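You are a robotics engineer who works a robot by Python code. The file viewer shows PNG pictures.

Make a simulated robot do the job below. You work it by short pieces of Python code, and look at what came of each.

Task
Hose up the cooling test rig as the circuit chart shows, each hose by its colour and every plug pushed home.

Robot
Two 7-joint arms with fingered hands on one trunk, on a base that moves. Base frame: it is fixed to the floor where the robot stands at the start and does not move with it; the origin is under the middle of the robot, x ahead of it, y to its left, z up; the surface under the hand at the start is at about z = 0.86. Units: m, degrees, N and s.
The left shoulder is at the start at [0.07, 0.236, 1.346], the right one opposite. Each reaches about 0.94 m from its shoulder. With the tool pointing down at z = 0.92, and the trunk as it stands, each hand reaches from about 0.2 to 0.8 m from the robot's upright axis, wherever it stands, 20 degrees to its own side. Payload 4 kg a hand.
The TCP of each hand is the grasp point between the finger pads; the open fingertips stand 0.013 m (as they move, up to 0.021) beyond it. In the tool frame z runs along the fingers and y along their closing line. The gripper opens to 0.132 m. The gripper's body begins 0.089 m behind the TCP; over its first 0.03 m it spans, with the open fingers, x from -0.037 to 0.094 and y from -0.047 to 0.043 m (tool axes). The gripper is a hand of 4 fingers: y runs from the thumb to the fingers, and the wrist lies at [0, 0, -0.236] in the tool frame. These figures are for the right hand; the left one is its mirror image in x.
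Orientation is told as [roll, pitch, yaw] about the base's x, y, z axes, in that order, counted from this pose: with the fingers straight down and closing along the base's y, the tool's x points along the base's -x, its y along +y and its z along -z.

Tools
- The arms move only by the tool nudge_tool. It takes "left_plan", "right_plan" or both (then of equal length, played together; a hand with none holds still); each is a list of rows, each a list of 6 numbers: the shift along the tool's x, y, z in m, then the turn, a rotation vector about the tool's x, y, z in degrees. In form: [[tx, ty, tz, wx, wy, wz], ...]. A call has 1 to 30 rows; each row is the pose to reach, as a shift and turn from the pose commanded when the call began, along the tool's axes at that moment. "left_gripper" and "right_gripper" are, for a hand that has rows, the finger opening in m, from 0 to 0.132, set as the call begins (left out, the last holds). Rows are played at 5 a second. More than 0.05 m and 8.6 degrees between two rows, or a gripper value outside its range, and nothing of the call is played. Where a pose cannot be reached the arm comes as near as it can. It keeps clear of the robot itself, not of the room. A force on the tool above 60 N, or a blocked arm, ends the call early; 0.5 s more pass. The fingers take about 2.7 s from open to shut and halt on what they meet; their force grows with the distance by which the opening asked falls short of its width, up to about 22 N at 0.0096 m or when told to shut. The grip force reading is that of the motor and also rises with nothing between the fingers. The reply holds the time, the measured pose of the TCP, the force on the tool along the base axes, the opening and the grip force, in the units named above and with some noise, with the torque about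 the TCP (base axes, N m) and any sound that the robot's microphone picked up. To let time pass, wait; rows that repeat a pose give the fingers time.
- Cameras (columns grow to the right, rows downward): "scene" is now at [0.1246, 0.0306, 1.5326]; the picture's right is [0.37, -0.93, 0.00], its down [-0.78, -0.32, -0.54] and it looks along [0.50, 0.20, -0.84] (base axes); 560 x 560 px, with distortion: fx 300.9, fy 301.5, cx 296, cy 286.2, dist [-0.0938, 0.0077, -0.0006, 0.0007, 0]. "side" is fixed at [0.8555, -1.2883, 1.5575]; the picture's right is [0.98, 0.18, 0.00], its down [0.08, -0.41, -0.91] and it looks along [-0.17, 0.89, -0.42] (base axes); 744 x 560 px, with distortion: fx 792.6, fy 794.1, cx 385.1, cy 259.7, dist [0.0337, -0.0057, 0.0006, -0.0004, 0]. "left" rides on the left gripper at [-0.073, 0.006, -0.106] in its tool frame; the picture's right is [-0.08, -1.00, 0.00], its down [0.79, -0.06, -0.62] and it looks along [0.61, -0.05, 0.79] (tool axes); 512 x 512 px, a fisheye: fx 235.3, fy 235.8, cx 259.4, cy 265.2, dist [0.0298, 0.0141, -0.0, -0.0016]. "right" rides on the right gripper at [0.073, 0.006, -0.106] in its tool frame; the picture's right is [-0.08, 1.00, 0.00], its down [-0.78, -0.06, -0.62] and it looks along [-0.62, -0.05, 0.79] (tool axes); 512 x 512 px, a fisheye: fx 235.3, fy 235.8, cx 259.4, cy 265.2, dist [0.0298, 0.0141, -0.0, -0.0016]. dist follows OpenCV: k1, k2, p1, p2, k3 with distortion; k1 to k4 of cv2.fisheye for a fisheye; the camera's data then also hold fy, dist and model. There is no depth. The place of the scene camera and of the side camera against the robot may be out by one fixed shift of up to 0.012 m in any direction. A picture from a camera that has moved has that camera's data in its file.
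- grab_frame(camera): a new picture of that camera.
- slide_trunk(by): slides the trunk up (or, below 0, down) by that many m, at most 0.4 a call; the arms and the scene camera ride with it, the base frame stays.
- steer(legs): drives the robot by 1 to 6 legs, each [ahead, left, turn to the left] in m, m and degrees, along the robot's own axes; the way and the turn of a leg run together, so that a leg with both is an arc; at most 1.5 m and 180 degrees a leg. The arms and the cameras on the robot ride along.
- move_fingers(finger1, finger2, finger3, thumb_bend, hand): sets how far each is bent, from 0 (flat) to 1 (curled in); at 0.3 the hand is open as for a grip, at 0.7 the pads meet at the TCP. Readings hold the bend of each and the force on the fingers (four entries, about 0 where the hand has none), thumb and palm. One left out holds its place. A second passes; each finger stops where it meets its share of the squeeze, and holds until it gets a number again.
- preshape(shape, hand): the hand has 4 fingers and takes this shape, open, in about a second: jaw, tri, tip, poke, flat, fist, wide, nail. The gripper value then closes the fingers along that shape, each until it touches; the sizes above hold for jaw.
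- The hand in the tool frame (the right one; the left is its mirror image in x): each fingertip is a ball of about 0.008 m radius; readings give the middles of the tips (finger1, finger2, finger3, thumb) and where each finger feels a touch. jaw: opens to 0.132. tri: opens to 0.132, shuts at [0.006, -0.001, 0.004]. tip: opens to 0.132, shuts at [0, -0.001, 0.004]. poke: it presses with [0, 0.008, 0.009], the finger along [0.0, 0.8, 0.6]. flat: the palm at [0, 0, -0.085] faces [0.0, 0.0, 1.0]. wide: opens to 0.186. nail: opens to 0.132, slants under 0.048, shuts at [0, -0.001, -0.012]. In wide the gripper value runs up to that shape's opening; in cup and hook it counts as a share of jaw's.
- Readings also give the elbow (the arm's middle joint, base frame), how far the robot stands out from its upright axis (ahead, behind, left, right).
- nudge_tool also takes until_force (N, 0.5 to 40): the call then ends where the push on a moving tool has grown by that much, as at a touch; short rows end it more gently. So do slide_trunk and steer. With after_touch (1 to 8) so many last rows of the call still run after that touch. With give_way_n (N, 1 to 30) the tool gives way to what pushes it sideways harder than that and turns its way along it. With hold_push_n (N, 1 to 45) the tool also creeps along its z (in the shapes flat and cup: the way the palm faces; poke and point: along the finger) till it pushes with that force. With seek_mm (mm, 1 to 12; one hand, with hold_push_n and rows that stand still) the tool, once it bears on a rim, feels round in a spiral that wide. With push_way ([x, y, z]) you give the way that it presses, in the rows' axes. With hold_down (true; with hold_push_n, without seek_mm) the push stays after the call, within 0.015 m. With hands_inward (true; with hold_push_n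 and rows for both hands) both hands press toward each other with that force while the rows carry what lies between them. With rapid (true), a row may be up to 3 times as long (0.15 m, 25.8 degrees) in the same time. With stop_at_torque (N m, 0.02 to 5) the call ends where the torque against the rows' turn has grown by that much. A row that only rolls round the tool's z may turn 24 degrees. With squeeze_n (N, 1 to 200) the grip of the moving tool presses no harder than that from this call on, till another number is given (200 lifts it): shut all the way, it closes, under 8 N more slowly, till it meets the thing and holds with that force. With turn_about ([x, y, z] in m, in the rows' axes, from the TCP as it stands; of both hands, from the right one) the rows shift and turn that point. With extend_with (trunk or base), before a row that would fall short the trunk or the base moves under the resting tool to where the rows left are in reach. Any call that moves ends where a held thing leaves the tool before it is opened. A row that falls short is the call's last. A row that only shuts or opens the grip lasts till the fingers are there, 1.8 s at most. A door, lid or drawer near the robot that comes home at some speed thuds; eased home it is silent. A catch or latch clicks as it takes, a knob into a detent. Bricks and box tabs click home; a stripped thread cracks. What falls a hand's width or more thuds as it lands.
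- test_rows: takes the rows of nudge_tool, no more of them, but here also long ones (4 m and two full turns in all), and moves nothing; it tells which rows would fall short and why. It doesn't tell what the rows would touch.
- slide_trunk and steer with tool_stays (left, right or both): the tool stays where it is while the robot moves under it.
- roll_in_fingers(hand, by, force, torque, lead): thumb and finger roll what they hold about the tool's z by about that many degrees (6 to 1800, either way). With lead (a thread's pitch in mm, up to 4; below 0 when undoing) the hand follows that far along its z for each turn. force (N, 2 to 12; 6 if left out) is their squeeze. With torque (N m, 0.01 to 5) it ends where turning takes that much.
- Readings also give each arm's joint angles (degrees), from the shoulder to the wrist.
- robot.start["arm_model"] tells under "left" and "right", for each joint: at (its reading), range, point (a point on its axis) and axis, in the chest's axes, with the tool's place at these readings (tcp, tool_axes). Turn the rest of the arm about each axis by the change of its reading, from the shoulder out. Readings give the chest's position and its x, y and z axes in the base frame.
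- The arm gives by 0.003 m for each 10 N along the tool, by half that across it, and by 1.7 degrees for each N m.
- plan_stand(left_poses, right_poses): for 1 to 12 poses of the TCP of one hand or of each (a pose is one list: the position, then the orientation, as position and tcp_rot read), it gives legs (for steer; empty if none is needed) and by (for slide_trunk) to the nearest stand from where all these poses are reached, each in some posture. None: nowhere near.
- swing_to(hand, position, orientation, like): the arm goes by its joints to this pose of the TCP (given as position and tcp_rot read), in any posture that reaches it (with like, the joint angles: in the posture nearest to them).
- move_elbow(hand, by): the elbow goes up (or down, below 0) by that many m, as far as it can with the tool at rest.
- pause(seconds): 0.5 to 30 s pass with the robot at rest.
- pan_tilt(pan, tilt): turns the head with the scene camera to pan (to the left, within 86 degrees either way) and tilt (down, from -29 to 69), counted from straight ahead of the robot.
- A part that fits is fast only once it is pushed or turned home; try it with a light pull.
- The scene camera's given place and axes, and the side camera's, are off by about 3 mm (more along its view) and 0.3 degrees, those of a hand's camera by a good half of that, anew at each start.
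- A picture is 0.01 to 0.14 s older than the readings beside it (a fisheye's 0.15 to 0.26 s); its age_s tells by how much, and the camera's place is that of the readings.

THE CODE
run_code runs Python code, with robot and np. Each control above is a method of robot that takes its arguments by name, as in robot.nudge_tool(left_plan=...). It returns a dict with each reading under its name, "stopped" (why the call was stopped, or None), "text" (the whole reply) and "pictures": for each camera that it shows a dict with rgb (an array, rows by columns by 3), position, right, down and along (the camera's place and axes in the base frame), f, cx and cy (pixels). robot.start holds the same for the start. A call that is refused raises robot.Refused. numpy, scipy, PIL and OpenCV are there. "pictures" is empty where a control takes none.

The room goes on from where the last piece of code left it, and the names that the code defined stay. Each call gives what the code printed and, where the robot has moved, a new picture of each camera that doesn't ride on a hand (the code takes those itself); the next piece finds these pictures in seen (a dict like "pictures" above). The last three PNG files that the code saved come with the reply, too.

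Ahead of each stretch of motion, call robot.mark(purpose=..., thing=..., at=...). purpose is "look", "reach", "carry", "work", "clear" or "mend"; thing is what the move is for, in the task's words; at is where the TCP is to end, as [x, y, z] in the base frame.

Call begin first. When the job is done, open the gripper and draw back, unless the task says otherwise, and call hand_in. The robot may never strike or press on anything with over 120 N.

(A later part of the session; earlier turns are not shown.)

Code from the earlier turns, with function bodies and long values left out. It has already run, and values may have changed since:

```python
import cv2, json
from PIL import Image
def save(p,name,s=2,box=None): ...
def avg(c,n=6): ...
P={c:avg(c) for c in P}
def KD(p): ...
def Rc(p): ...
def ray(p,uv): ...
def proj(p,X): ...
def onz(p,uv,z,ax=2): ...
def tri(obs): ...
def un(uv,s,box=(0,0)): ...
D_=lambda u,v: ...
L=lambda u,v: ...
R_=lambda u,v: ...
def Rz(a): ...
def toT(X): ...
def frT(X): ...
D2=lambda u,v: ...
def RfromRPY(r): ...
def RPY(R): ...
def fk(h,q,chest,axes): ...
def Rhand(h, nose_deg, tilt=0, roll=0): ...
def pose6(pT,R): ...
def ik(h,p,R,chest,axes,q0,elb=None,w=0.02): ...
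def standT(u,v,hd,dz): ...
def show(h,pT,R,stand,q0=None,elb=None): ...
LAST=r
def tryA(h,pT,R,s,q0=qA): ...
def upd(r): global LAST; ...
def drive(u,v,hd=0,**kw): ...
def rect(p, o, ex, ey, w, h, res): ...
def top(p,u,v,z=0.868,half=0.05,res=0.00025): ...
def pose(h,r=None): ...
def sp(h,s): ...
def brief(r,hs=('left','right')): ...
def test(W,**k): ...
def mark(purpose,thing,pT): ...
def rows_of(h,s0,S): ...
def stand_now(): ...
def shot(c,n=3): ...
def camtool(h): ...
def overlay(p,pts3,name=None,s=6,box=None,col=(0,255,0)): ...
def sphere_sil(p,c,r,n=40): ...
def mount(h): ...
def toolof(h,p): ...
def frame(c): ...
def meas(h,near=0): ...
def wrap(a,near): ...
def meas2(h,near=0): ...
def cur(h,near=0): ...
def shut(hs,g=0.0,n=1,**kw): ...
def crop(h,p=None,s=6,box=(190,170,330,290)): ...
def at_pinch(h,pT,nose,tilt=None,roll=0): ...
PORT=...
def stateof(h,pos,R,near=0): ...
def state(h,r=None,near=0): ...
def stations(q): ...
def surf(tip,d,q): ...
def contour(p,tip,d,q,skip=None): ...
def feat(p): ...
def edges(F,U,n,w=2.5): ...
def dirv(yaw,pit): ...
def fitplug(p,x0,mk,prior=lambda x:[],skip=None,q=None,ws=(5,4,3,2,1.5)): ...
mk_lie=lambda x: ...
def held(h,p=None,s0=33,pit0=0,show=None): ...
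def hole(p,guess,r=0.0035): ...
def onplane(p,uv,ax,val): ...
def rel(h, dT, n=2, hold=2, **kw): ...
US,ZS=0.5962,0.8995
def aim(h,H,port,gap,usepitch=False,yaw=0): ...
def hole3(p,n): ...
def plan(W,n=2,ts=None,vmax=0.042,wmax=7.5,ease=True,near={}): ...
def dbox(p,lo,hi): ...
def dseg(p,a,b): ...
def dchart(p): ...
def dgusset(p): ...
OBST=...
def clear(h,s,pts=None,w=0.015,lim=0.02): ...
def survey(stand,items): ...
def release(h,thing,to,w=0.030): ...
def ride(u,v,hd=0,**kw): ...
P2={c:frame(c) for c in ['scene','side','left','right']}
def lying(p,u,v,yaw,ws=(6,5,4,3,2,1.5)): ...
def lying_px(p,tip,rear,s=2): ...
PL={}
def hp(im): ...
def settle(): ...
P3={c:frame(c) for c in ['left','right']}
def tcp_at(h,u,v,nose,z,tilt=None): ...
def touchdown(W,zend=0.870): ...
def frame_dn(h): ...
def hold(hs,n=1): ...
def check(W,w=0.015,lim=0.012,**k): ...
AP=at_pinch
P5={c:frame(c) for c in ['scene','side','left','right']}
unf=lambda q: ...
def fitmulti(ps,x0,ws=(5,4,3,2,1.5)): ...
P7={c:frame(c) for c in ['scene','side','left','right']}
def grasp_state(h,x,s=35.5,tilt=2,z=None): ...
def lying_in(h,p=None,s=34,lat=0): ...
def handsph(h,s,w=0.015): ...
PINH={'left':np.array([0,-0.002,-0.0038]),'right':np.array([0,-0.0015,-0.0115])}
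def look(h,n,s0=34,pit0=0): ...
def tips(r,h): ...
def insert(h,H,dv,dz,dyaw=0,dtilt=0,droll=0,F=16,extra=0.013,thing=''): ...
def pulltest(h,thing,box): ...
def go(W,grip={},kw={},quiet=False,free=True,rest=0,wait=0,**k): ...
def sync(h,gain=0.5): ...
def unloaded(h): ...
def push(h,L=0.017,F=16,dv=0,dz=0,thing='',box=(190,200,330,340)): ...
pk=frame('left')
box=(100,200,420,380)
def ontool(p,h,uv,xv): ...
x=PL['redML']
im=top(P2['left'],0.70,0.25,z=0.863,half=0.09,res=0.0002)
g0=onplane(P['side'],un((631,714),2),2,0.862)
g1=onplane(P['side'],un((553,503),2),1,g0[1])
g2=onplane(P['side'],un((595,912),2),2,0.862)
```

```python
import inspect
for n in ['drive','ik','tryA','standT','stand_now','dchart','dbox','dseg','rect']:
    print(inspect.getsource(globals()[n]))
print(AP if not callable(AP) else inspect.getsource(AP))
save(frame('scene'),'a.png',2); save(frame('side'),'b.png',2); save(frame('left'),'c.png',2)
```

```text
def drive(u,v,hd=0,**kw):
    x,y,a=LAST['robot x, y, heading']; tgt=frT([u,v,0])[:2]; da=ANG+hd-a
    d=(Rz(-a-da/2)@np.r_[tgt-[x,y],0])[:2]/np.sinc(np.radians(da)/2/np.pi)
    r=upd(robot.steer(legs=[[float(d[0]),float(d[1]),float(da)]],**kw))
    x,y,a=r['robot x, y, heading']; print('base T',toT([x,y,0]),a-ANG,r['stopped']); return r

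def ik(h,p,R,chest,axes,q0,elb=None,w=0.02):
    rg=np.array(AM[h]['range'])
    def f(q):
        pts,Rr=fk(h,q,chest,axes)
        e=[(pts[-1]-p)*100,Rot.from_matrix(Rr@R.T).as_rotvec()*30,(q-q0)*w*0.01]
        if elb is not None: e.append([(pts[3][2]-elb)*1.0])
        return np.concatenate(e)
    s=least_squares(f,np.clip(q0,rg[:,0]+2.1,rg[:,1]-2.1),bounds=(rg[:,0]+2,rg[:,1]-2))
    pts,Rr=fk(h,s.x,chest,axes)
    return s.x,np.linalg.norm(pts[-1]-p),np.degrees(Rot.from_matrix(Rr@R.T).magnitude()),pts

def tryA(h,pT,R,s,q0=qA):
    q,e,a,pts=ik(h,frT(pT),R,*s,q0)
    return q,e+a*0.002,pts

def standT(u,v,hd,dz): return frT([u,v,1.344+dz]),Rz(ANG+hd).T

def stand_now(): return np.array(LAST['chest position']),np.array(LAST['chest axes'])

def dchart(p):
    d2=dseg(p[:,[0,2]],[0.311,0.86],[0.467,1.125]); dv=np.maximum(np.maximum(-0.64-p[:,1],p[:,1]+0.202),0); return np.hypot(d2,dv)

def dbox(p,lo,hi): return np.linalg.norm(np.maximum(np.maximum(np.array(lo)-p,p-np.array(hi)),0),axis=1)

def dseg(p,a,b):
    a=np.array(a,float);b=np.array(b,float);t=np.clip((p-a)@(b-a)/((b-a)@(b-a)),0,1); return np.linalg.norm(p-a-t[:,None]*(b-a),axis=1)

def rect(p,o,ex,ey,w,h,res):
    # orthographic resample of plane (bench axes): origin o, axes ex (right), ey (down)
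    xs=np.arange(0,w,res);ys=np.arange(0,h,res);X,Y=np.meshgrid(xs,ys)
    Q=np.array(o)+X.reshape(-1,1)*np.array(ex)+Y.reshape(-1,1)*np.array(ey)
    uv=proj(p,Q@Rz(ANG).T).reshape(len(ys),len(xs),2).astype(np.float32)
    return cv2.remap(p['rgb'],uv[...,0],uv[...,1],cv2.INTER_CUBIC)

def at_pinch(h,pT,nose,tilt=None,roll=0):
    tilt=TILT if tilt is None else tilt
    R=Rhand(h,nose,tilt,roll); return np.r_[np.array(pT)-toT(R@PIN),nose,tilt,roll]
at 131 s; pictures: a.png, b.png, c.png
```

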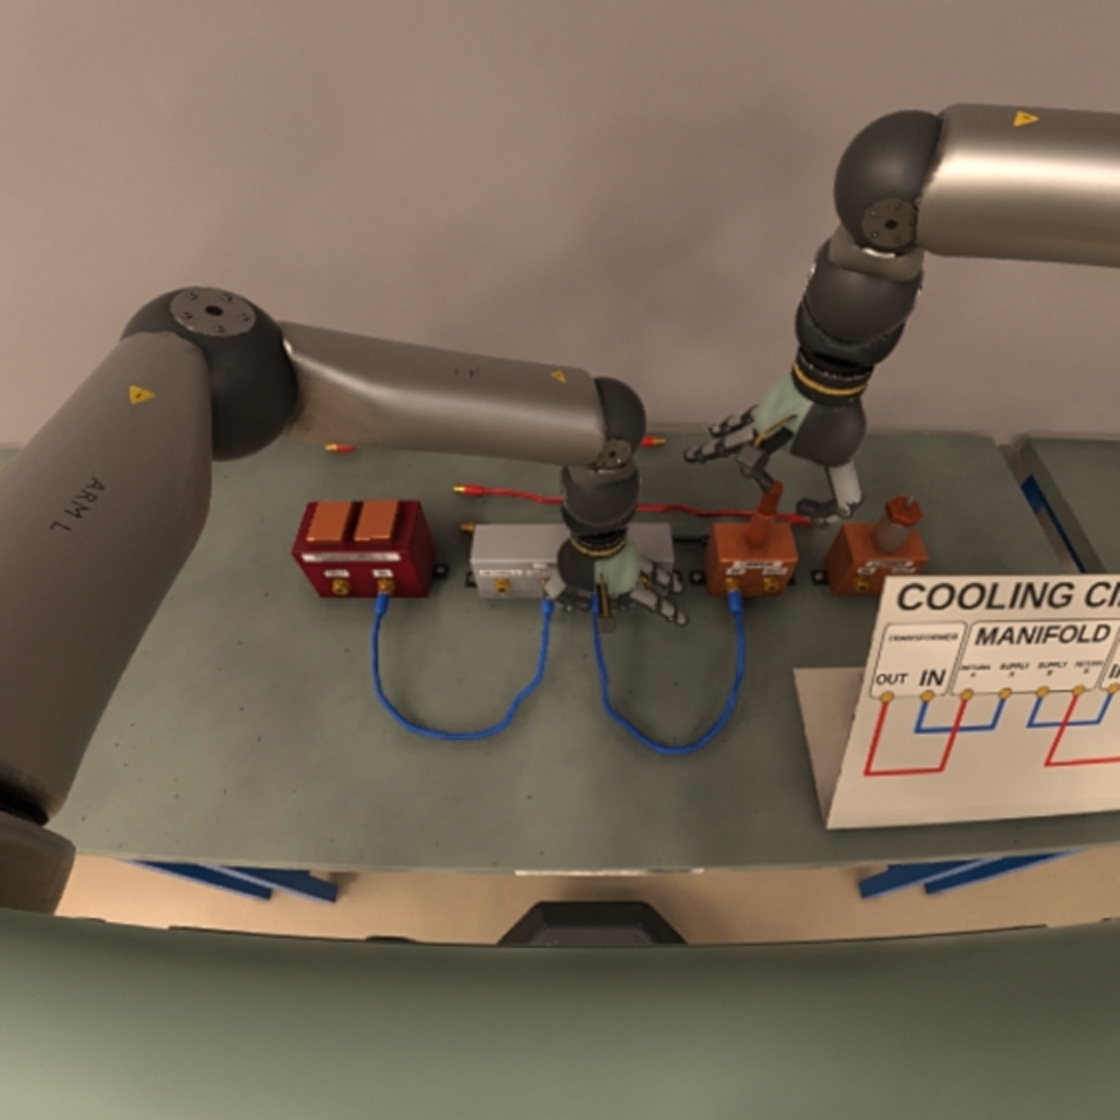

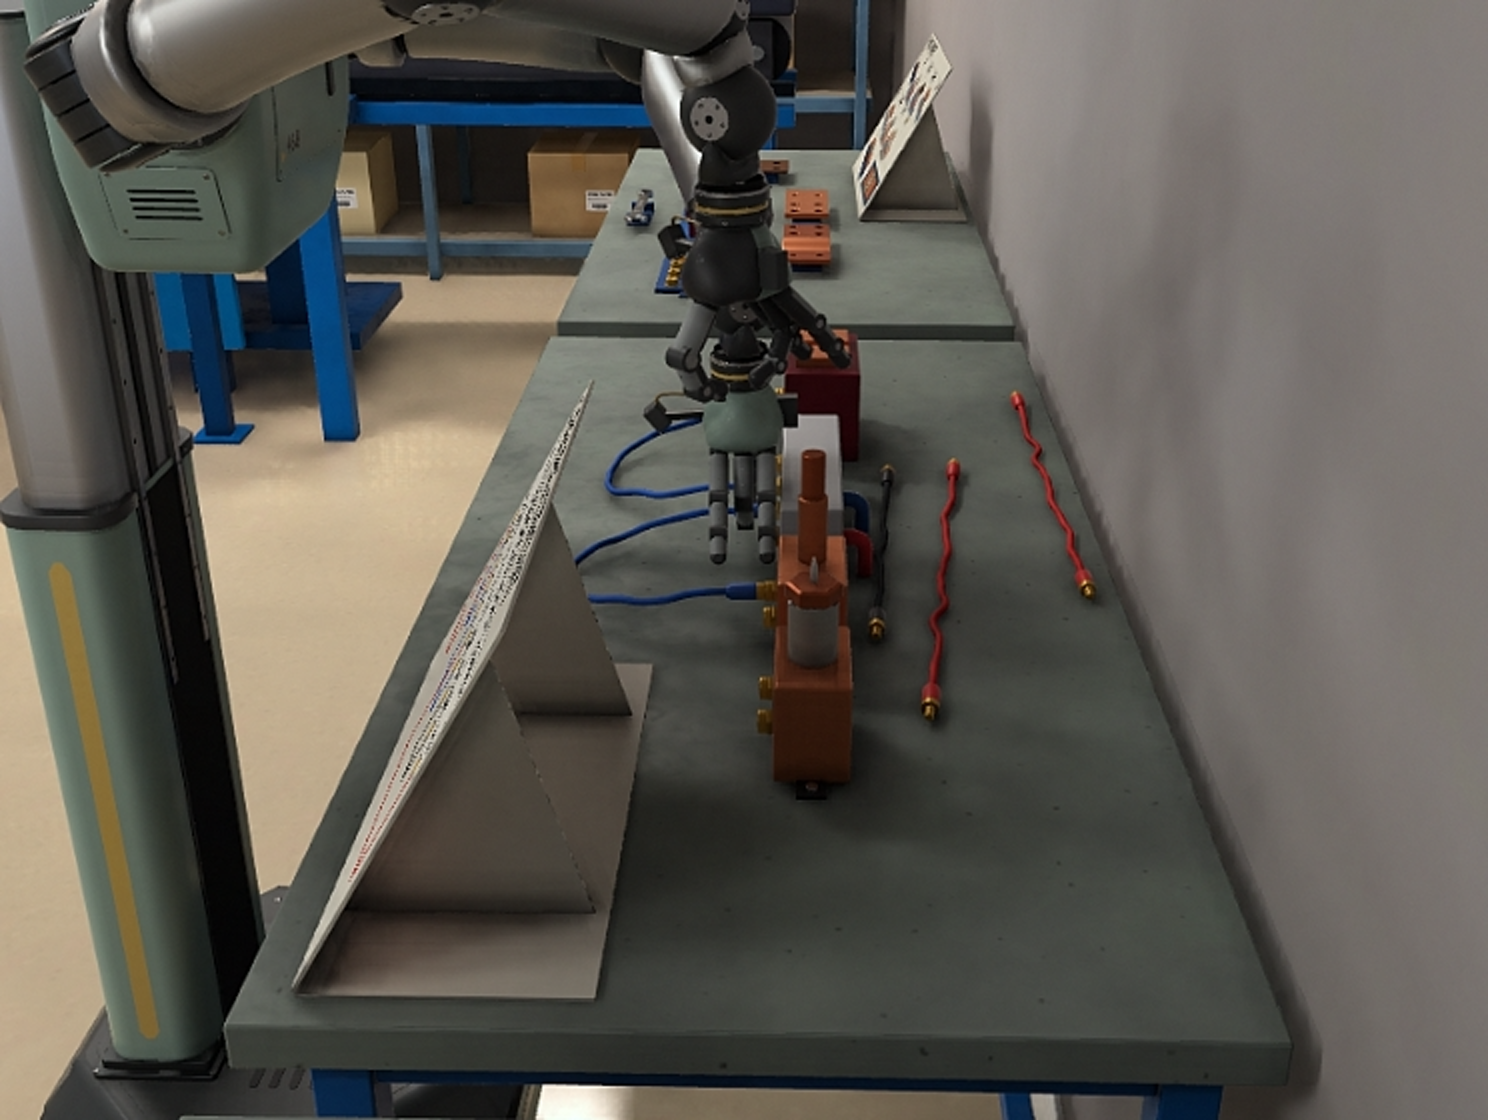

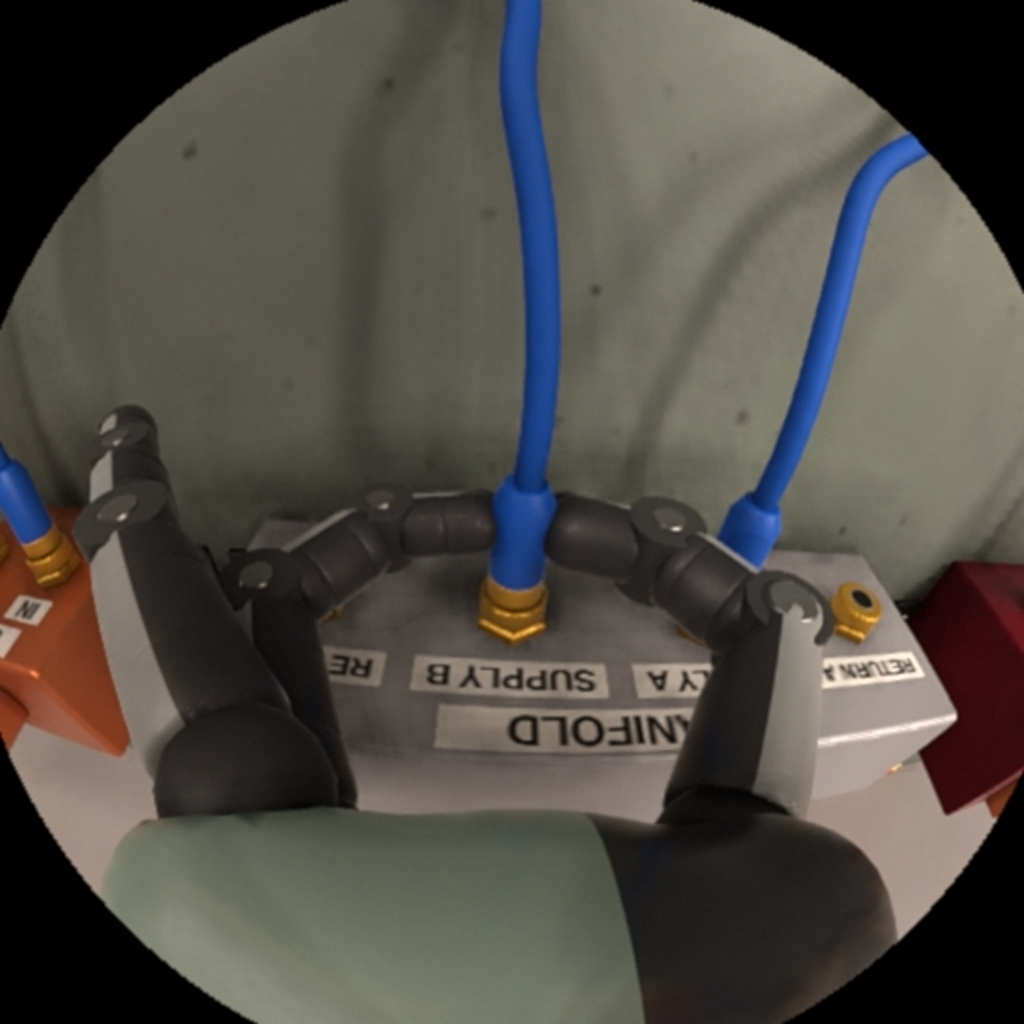

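```python
def dgusset(p):
    # two triangular plates behind the chart board
    a=np.array([0.495,0.862]); b=np.array([0.441,1.055]); q=p[:,[0,2]]
    d2=dseg(q,a,b); inside=((q-a)@np.array([b[1]-a[1],a[0]-b[0]])<0)&(q[:,1]<1.055)&(q[:,0]>0.311+(q[:,1]-0.86)*0.589)
    d2=np.where(inside,0,d2)
    return np.hypot(d2,np.minimum(abs(p[:,1]+0.283),abs(p[:,1]+0.536)))
OBST['gusset']=dgusset
for h in PINH: PINH[h]=np.array([0,-0.0015,-0.012])
sc=frame('scene')
for uv in [(865,893),(930,890),(268,895),(335,897),(500,942),(688,942),(540,902),(645,902)]:
    print(uv,onplane(sc,un(uv,2),2,0.0).round(3),onplane(sc,un(uv,2),2,0.3).round(3))
survey((0.15,-0.08,0,-0.008),[('left',(0.796,0.224,0.868),83,2),('right',(0.745,-0.251,0.868),-96,2),('left',(0.72,0.19,1.14),70,2),('right',(0.70,-0.265,1.14),-70,2),('left',(0.62,0.10,1.12),40,2),('right',(0.62,-0.32,1.12),-40,2),('left',(0.53,0,0.96),0,2),('left',(0.55,-0.015,0.8995),0,2),('right',(0.55,-0.352,0.8995),0,2),('right',(0.578,-0.35,1.03),-5,2),('left',(0.55,-0.18,0.8995),0,2),('right',(0.55,-0.301,0.8995),0,2)])
```

```text
(865, 893) [ 0.33  -0.593  0.   ] [ 0.301 -0.468  0.3  ]
(930, 890) [ 0.329 -0.755  0.   ] [ 0.3   -0.599  0.3  ]
(268, 895) [0.318 0.821 0.   ] [0.291 0.671 0.3  ]
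(335, 897) [0.322 0.656 0.   ] [0.294 0.537 0.3  ]
(500, 942) [0.239 0.258 0.   ] [0.227 0.217 0.3  ]
(688, 942) [ 0.239 -0.165  0.   ] [ 0.228 -0.124  0.3  ]
(540, 902) [0.324 0.171 0.   ] [0.296 0.147 0.3  ]
(645, 902) [ 0.324 -0.072  0.   ] [ 0.296 -0.049  0.3  ]
stand (0.15, -0.08, 0, -0.008)
   left (0.796, 0.224, 0.868) 83 0.0 [  80   25 -109   48  -68    7  108] elb [0.54 0.27 1.27] {}
   right (0.745, -0.251, 0.868) -96 0.0 [  79   21 -102   65  -73   -4  141] elb [ 0.54 -0.41  1.26] {'L': (0.019, 12)}
   left (0.72, 0.19, 1.14) 70 0.0 [ 119   37 -117   90  -82   21  119] elb [0.48 0.34 1.47] {}
   right (0.7, -0.265, 1.14) -70 0.0 [ 117   30 -112   95  -82   21  132] elb [ 0.5  -0.47  1.47] {}
   left (0.62, 0.1, 1.12) 40 0.0 [ 115   38 -106  116  -82   16  116] elb [0.48 0.35 1.45] {}
   right (0.62, -0.32, 1.12) -40 0.0 [ 119   46 -111  117  -82   16  108] elb [ 0.45 -0.55  1.45] {}
   left (0.53, 0, 0.96) 0 0.0 [  95   23 -110  123  -72   -8   98] elb [0.55 0.26 1.35] {}
   left (0.55, -0.015, 0.8995) 0 0.0 [  88   20 -114  113  -68  -13   91] elb [0.55 0.24 1.31] {}
   right (0.55, -0.352, 0.8995) 0 0.0 [  92   55 -120  121  -63  -15   63] elb [ 0.44 -0.58  1.33] {}
   right (0.578, -0.35, 1.03) -5 0.0 [ 105   56 -109  125  -79    1   72] elb [ 0.43 -0.59  1.38] {'chart': (0.009, 4)}
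   left (0.55, -0.18, 0.8995) 0 0.0 [  85   -6 -109   90  -72   -7   96] elb [0.56 0.09 1.3 ] {}
   right (0.55, -0.301, 0.8995) 0 0.0 [  91   46 -119  121  -64  -15   72] elb [ 0.48 -0.55  1.33] {'gusset': (-0.006, 4)}
at 131 s; pictures: none, as the robot has not moved
```

```python
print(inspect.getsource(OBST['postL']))
for n,h,tl,ro in [('L2','right',2,0),('L2','right',2,6),('L2','right',2,-6),('L1','right',-4,-12),('L1','right',-4,12),('U2','left',2,12),('U2','left',2,-12),('M4','left',2,0)]:
    for u in (0.553,0.577):
        s=at_pinch(h,(u,PORT[n][1],ZS),0,tl,ro); C,r=handsph(h,s)
        print(n,tl,ro,u,'cam',C[4].round(3),clear(h,s,lim=0.02))
sd=frame('side'); save(sd,'a.png',8,(370,215,450,345))
for uv in [(789,600),(838,600),(813,557),(813,580),(790,588),(838,588)]:
    print(uv,onplane(sd,un(uv,2),1,-0.325).round(4))
```

```text
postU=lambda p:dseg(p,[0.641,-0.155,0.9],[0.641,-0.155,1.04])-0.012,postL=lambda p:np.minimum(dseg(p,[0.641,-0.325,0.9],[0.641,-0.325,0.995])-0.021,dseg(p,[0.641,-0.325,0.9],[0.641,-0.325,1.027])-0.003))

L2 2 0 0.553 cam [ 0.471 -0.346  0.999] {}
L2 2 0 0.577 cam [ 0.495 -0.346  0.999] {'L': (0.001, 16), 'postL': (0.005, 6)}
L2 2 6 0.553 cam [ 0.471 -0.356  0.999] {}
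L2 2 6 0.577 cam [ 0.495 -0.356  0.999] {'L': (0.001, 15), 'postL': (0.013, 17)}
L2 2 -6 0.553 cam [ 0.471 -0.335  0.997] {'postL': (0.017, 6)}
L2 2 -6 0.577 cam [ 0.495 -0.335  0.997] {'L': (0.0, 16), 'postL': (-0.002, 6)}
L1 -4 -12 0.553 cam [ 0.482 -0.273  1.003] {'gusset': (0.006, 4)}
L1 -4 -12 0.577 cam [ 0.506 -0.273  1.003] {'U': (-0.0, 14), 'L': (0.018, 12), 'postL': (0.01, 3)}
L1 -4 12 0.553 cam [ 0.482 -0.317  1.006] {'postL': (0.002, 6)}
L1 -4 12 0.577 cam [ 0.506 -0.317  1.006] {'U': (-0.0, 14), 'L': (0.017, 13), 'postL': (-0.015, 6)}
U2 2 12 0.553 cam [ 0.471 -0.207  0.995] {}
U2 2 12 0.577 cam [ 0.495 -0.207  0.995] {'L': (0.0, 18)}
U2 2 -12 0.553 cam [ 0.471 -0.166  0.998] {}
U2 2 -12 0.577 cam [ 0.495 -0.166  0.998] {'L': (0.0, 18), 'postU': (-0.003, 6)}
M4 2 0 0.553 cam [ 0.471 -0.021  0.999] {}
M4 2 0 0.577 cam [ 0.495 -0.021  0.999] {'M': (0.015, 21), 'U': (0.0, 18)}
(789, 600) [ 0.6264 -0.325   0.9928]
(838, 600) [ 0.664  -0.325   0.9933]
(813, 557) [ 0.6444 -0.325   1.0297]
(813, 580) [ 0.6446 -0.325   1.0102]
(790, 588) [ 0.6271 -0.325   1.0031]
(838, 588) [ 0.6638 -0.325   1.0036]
at 131 s; pictures: a.png
```

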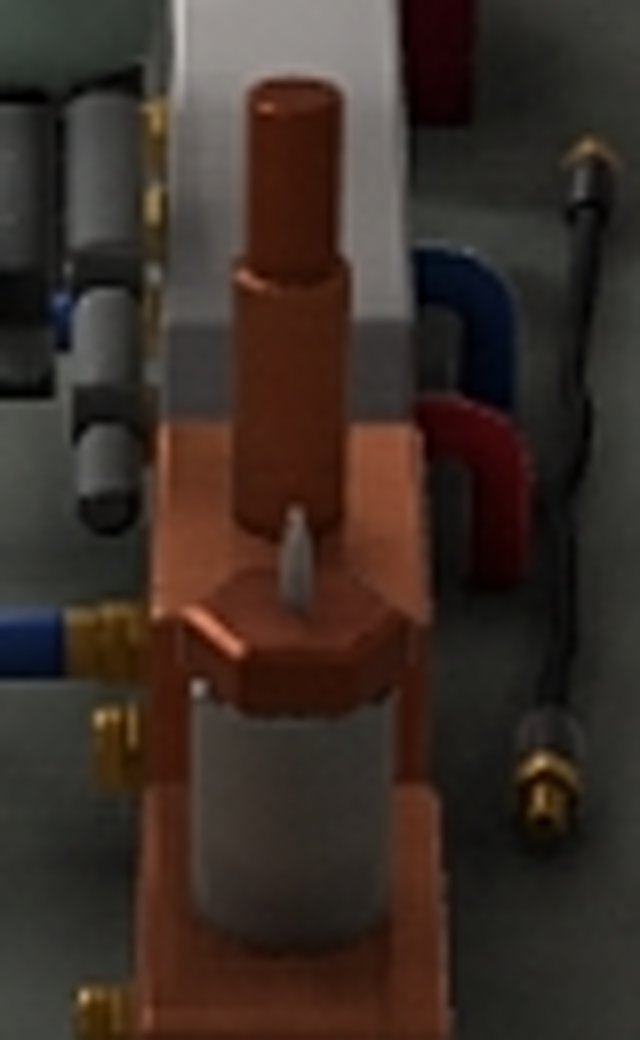

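```python
survey((0.15,-0.08,0,0.007),[('left',(0.796,0.224,0.868),83,2),('right',(0.745,-0.251,0.868),-96,2),('left',(0.55,-0.18,0.8995),0,2),('right',(0.55,-0.352,0.8995),0,2),('left',(0.72,0.20,0.868),80,2),('right',(0.70,-0.072,0.868),-94,-4)])
c=release('left','blue hose, SUPPLY B plug',(0.565,0.05,0.96),w=0.022)
tips(LAST,'left'); print(c)
cr=cur('right')
W={'left':[[c[0]-0.010,c[1],0.903,c[3],2,0],[0.565,0.048,0.96,3,2,0],[0.60,0.16,1.05,35,2,0],[0.687,0.353,1.06,80,2,0]],
   'right':[cr,cr,[0.60,-0.135,1.09,-62,2,0],[0.636,-0.122,1.09,-92,2,0]]}
check(W,w=0.022)
```

```text
stand (0.15, -0.08, 0, 0.007)
   left (0.796, 0.224, 0.868) 83 0.0 [  79   24 -109   45  -67    7  108] elb [0.54 0.27 1.28] {}
   right (0.745, -0.251, 0.868) -96 0.0 [  77   20 -102   63  -72   -5  140] elb [ 0.54 -0.41  1.27] {'L': (0.019, 12)}
   left (0.55, -0.18, 0.8995) 0 0.0 [  83   -7 -110   88  -71   -8   95] elb [0.55 0.08 1.3 ] {}
   right (0.55, -0.352, 0.8995) 0 0.0 [  90   54 -122  119  -61  -16   62] elb [ 0.44 -0.58  1.34] {}
   left (0.72, 0.2, 0.868) 80 0.0 [  80   36 -107   75  -66   -4  120] elb [0.51 0.33 1.29] {'M': (-0.0, 13)}
   right (0.7, -0.072, 0.868) -94 0.0 [ 73   5 -97  63 -71  -9 151] elb [ 0.55 -0.32  1.25] {'M': (0.009, 12), 'U': (0.006, 3)}
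t 132.9 stopped: None
  left T [0.574  0.0448 0.8876 0.5059 1.7    0.1999] F [ 0.2 -0.3  0.2] w 0.0234 g 0.0 q [  89    4 -117   79  -63    2   77] elb [0.462 0.276 1.327]
  >> ["left joints allow a turn about the tool's z of: [270.0, -110.0]"]
   left ff [0.0, 0.0, 0.1, 0.0, 0.1, 0.1] touch None bend [0.01, 0.69, 0.0, 0.52]
[0.5741 0.0448 0.8881 0.4838 1.6971 0.077 ]
18 rows
   left 0 [0.572 0.045 0.89  0.484 1.769 0.059] ikerr 0.0 {'M': (0.005, 20)}
   left 1 [0.565 0.045 0.898 0.484 1.96  0.01 ] ikerr 0.0 {'M': (0.012, 19)}
  hand gap min 0.062 span [0.271 0.266 0.253 0.233 0.223 0.226 0.241 0.264 0.289 0.313 0.337 0.363 0.389 0.416 0.442 0.462 0.475 0.479]
18 rows: every row is in reach
left fingertips at the last pose, as now bent (base frame): [[0.724, 0.431, 1.069], [0.642, 0.456, 1.069], [0.726, 0.477, 1.071], [0.602, 0.457, 1.071]]
right fingertips at the last pose, as now bent (base frame): [[0.745, 0.014, 1.099], [0.669, -0.019, 1.1], [0.752, -0.031, 1.102], [0.624, -0.024, 1.101]]
at 133 s; pictures: scene, side
```

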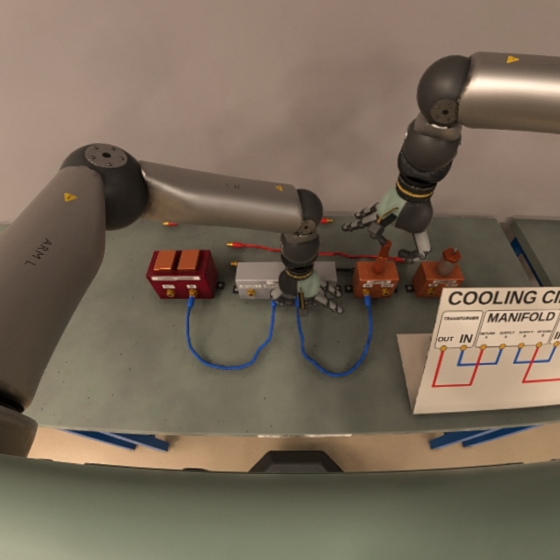

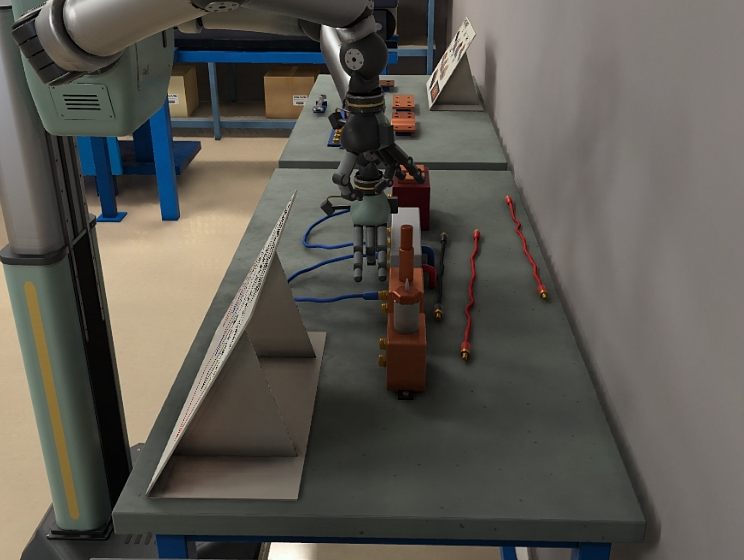

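```python
mark('reach','middle red hose',(0.796,0.224,1.06))
r=go(W)
print('ff',r['left_finger forces'])
if not r['stopped']:
    r=ride(0.15,-0.08); brief(r)
save(frame('left'),'a.png',2); save(frame('right'),'b.png',2)
```

```text
t 137.5 stopped: None
  left T [ 0.6879  0.3548  1.056  79.6     1.8     0.    ] F [ 0.3 -0.1  0.5] w 0.0235 g 0.0 q [ 108   31 -123   70  -74   21  118] elb [0.414 0.438 1.431]
  right T [  0.6365  -0.1238   1.0891 -91.996    2.3      0.0999] F [ 0.3  0.1 -0.4] w 0.0288 g 0.0 q [ 114   24 -120   87  -74   21  153] elb [ 0.416 -0.298  1.469]
  >> ["left joints allow a turn about the tool's z of: [300.0, -60.0]", "right joints allow a turn about the tool's z of: [20.0, -330.0]"]
   !! off command left [ 0.0007  0.001  -0.0028 -0.373  -0.1537 -0.0055]
ff [0.1, 0.0, 0.1, 0.1, 0.1, 0.0]
base T [ 0.1485 -0.0832  0.    ] -0.6999999999999993 None
t 139.6 stopped: None
  left T [ 0.7954  0.2141  1.0571 79.5     1.8     0.    ] F [ 0.7 -0.7  1. ] w 0.0235 g 0.1 q [ 108   31 -123   70  -74   21  118] elb [0.524 0.302 1.432]
  right T [  0.7398  -0.2597   1.0884 -92.5035   2.      -0.0999] F [ 0.2 -0.   0.6] w 0.0288 g 0.0 q [ 114   24 -120   86  -74   22  152] elb [ 0.523 -0.432  1.471]
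at 140 s; pictures: scene, side, a.png, b.png
```

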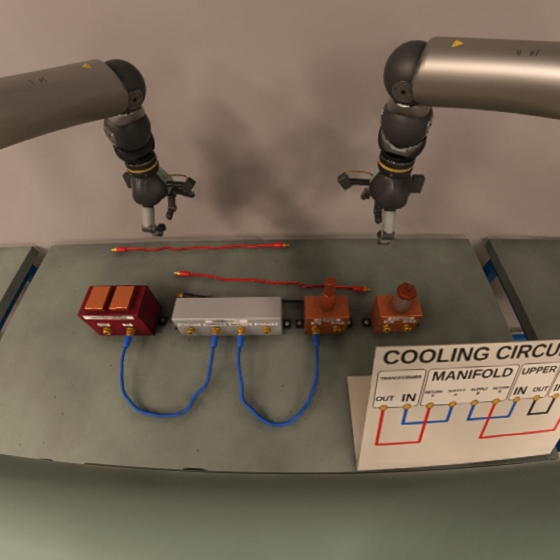

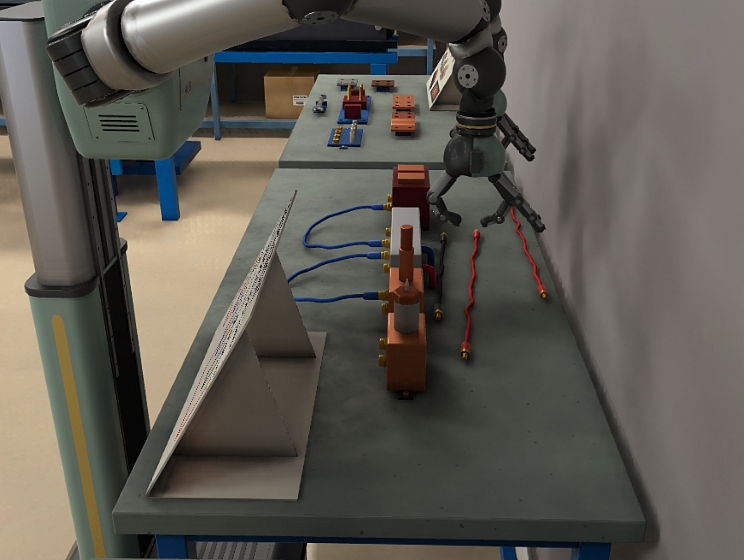

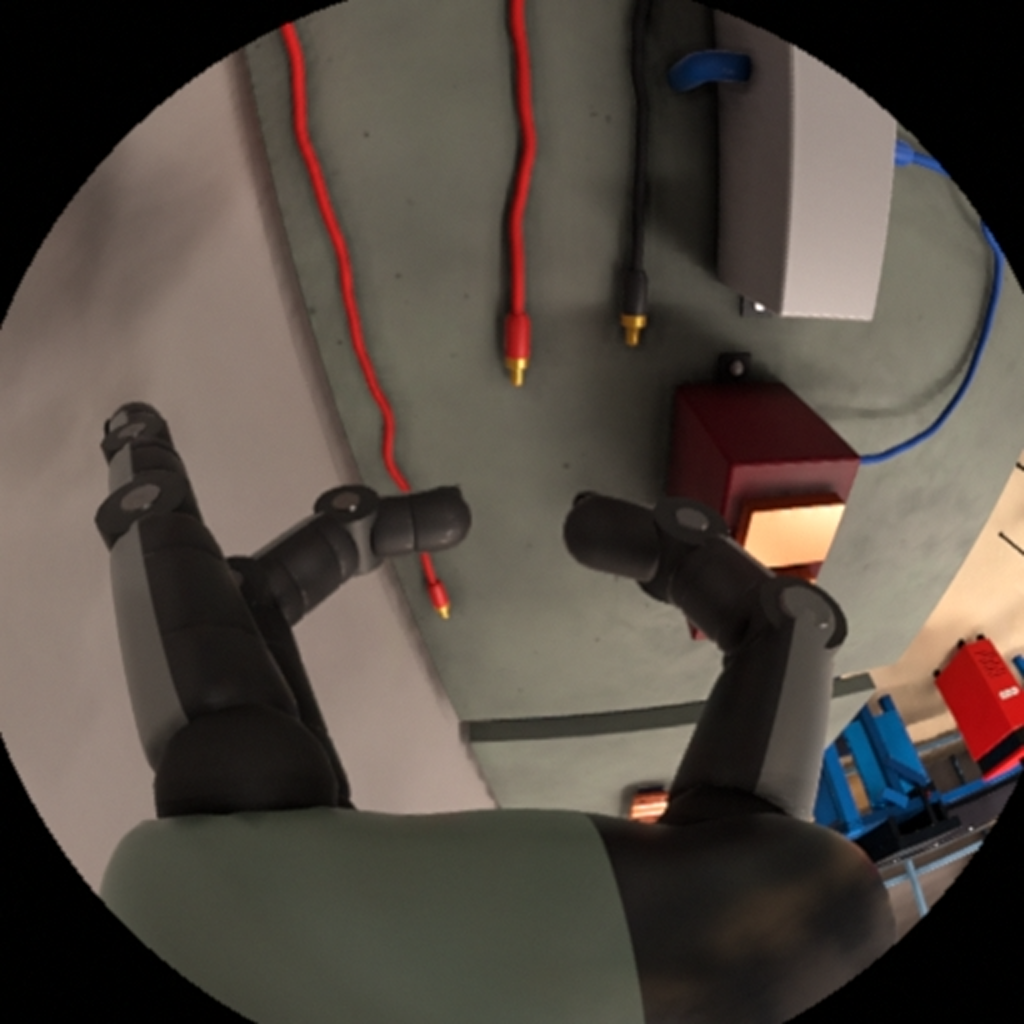

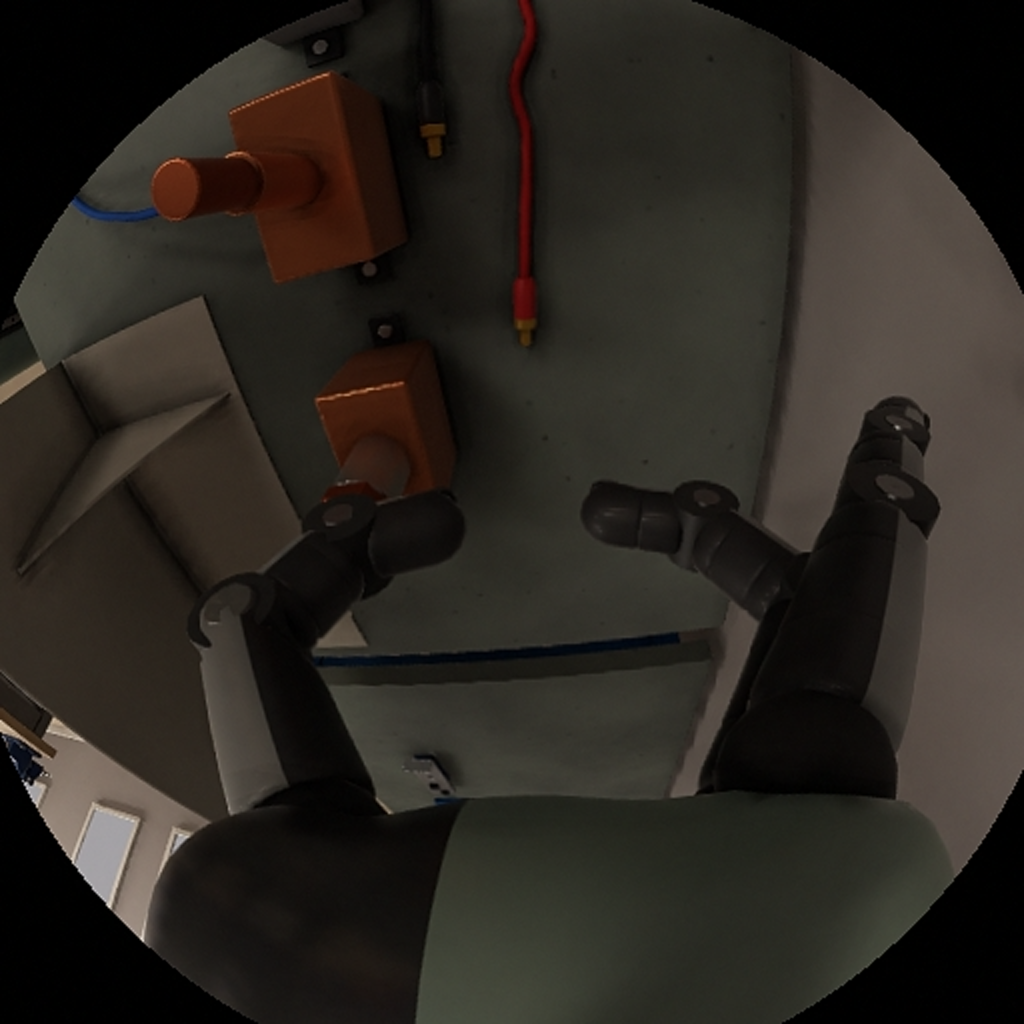

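```python
pl=frame('left'); pr=frame('right')
xL,ptsL=lying_px(pl,(517,384),(518,312)); xR,ptsR=lying_px(pr,(526,346),(525,278))
gL=grasp_state('left',xL); gR=grasp_state('right',xR); print(gL.round(4),gR.round(4))
def topgrid(p,u,v,half=0.15,res=0.0003,pts=(),z=0.865,gam=0.7):
    im=top(p,u,v,z,half,res); im=np.clip(255*(im/255.)**gam,0,255).astype(np.uint8).copy()
    for k in np.arange(np.ceil((u-half)/0.02),(u+half)/0.02):
        y=int((u+half-k*0.02)/res); cv2.line(im,(0,y),(25,y),(255,255,0),1); cv2.putText(im,'%.2f'%(k*0.02),(28,y+4),0,0.45,(255,255,0),1)
    for k in np.arange(np.ceil((v-half)/0.02),(v+half)/0.02):
        x=int((v+half-k*0.02)/res); cv2.line(im,(x,0),(x,15),(255,255,0),1); cv2.putText(im,'%.2f'%(k*0.02),(x-18,30),0,0.45,(255,255,0),1)
    for (a,b,rr) in pts: cv2.circle(im,(int((v+half-b)/res),int((u+half-a)/res)),int(rr/res),(0,255,0),1)
    return im
def foot(h,s,w=0.03):
    C,r=handsph(h,s,w); return [(c[0],c[1],x) for c,x in zip(C,r) if c[2]<s[2]+0.06]
Image.fromarray(topgrid(pl,0.80,0.24,pts=foot('left',gL))).save('a.png')
Image.fromarray(topgrid(pr,0.74,-0.22,pts=foot('right',gR))).save('b.png')
```

```text
tip [0.8031 0.2575] yaw 83.8 rms 0.23
tip [ 0.7404 -0.2841] yaw -96.4 rms 0.3
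[ 0.7998  0.2225  0.858  83.7867  2.      0.    ] [  0.7449  -0.2492   0.858  -96.3888   2.       0.    ]
at 140 s; pictures: a.png, b.png
```

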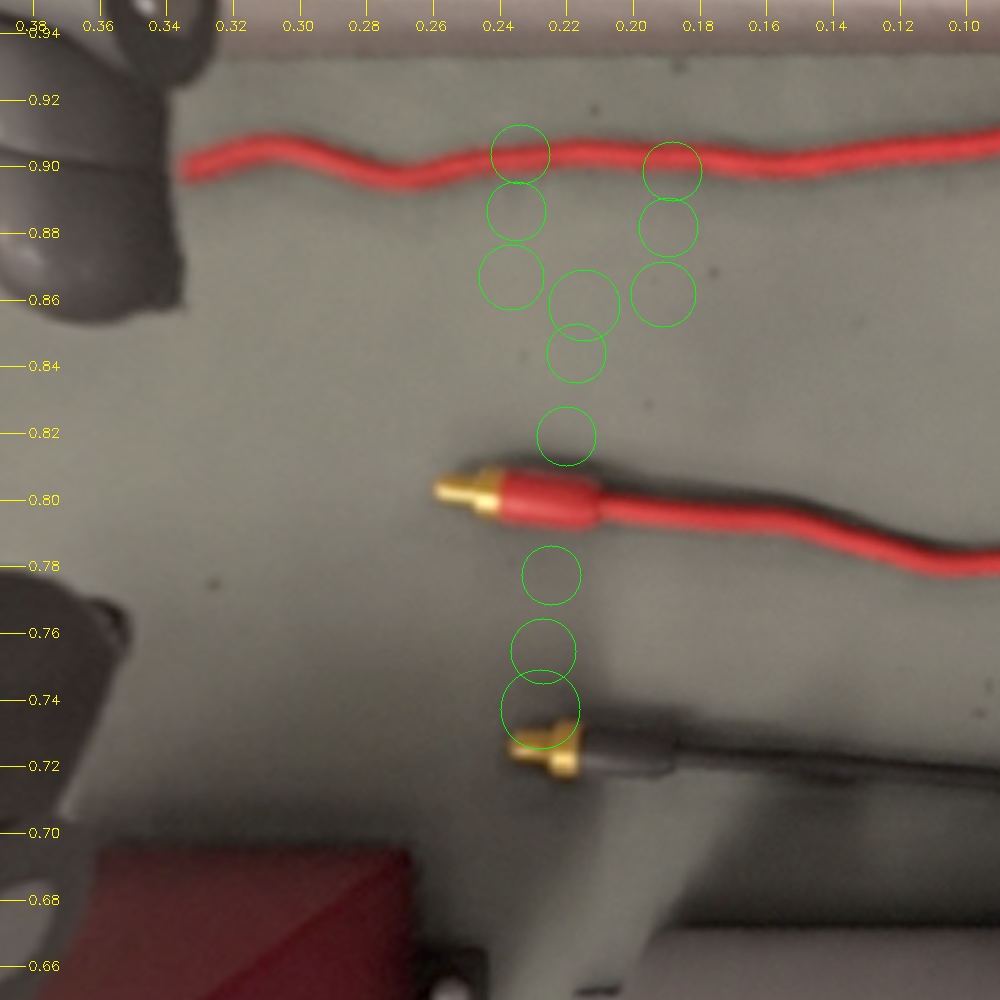

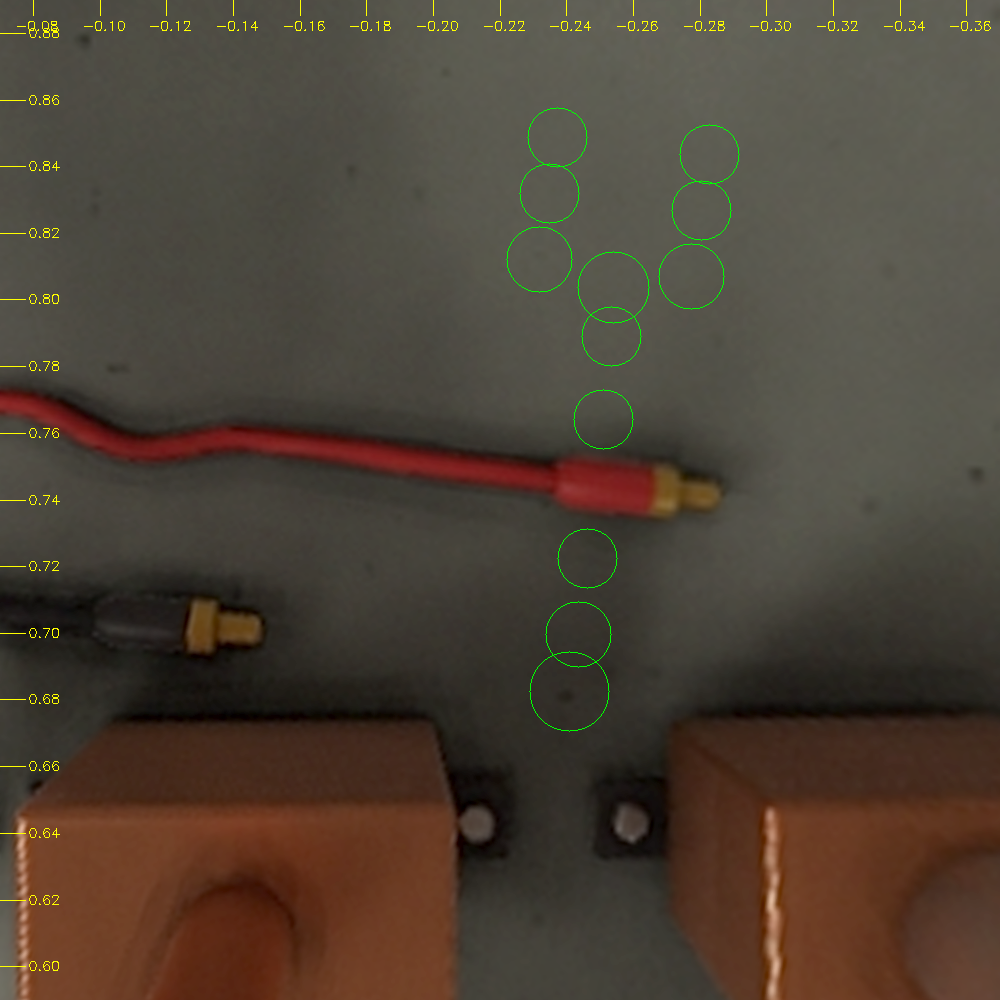

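```python
gL=grasp_state('left',xL); gL[5]=-3
print('spare z',handsph('left',gL)[0][[14,18],2].round(4))
aL=gL.copy(); aL[2]=0.895; aR=gR.copy(); aR[2]=0.895
mL=aL.copy(); mL[2]=0.97; mR=aR.copy(); mR[2]=0.99
W={'left':[mL,aL],'right':[mR,aR]}
check(W,w=0.03)
mark('reach','middle red hose plugs',gL)
r=go(W,grip={'left':0.031,'right':0.030},rest=2)
pl=frame_dn('left'); pr=frame_dn('right')
xL,ptsL=lying(pl,xL[0]*1e-3,xL[1]*1e-3,xL[2]); xR,ptsR=lying(pr,xR[0]*1e-3,xR[1]*1e-3,xR[2])
Image.fromarray(np.hstack([overlay(pl,ptsL,s=5),overlay(pr,ptsR,s=5)])).save('a.png')
gL=grasp_state('left',xL); gL[5]=-3; gR=grasp_state('right',xR); print(gL.round(4),gR.round(4))
Image.fromarray(topgrid(pl,0.82,0.22,half=0.12,pts=foot('left',gL))).save('b.png')
```

```text
spare z [0.8745 0.8761]
6 rows
  hand gap min 0.267 span [0.477 0.476 0.475 0.475 0.475 0.475]
6 rows: every row is in reach
left fingertips at the last pose, as now bent (base frame): [[0.857, 0.328, 0.91], [0.773, 0.347, 0.906], [0.856, 0.374, 0.913], [0.733, 0.345, 0.906]]
right fingertips at the last pose, as now bent (base frame): [[0.875, -0.102, 0.904], [0.797, -0.128, 0.906], [0.879, -0.148, 0.908], [0.751, -0.13, 0.907]]
t 142.0 stopped: None
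  left T [ 0.7967  0.2269  0.8937 83.805   1.7027 -3.1986] F [-1.  -1.  -0.1] w 0.0297 g 0.0 q [  90   31 -122   64  -58   10  122] elb [0.535 0.305 1.338]
  right T [  0.7468  -0.2483   0.8944 -95.9927   2.1      0.1999] F [-0.3  0.4  0.5] w 0.0298 g 0.1 q [  90   18 -121   73  -62    8  152] elb [ 0.555 -0.404  1.342]
  >> ["left joints allow a turn about the tool's z of: [300.0, -60.0]", "right joints allow a turn about the tool's z of: [30.0, -340.0]"]
   !! off command left [-0.003   0.0043 -0.0007 -0.0923 -0.236  -0.1641]
tip [0.8016 0.2597] yaw 84.2 rms 0.29
tip [ 0.7406 -0.2855] yaw -95.5 rms 0.45
[ 0.7985  0.2247  0.858  84.1647  2.     -3.    ] [  0.7445  -0.2505   0.858  -95.4544   2.       0.    ]
at 142 s; pictures: scene, side, a.png, b.png
```

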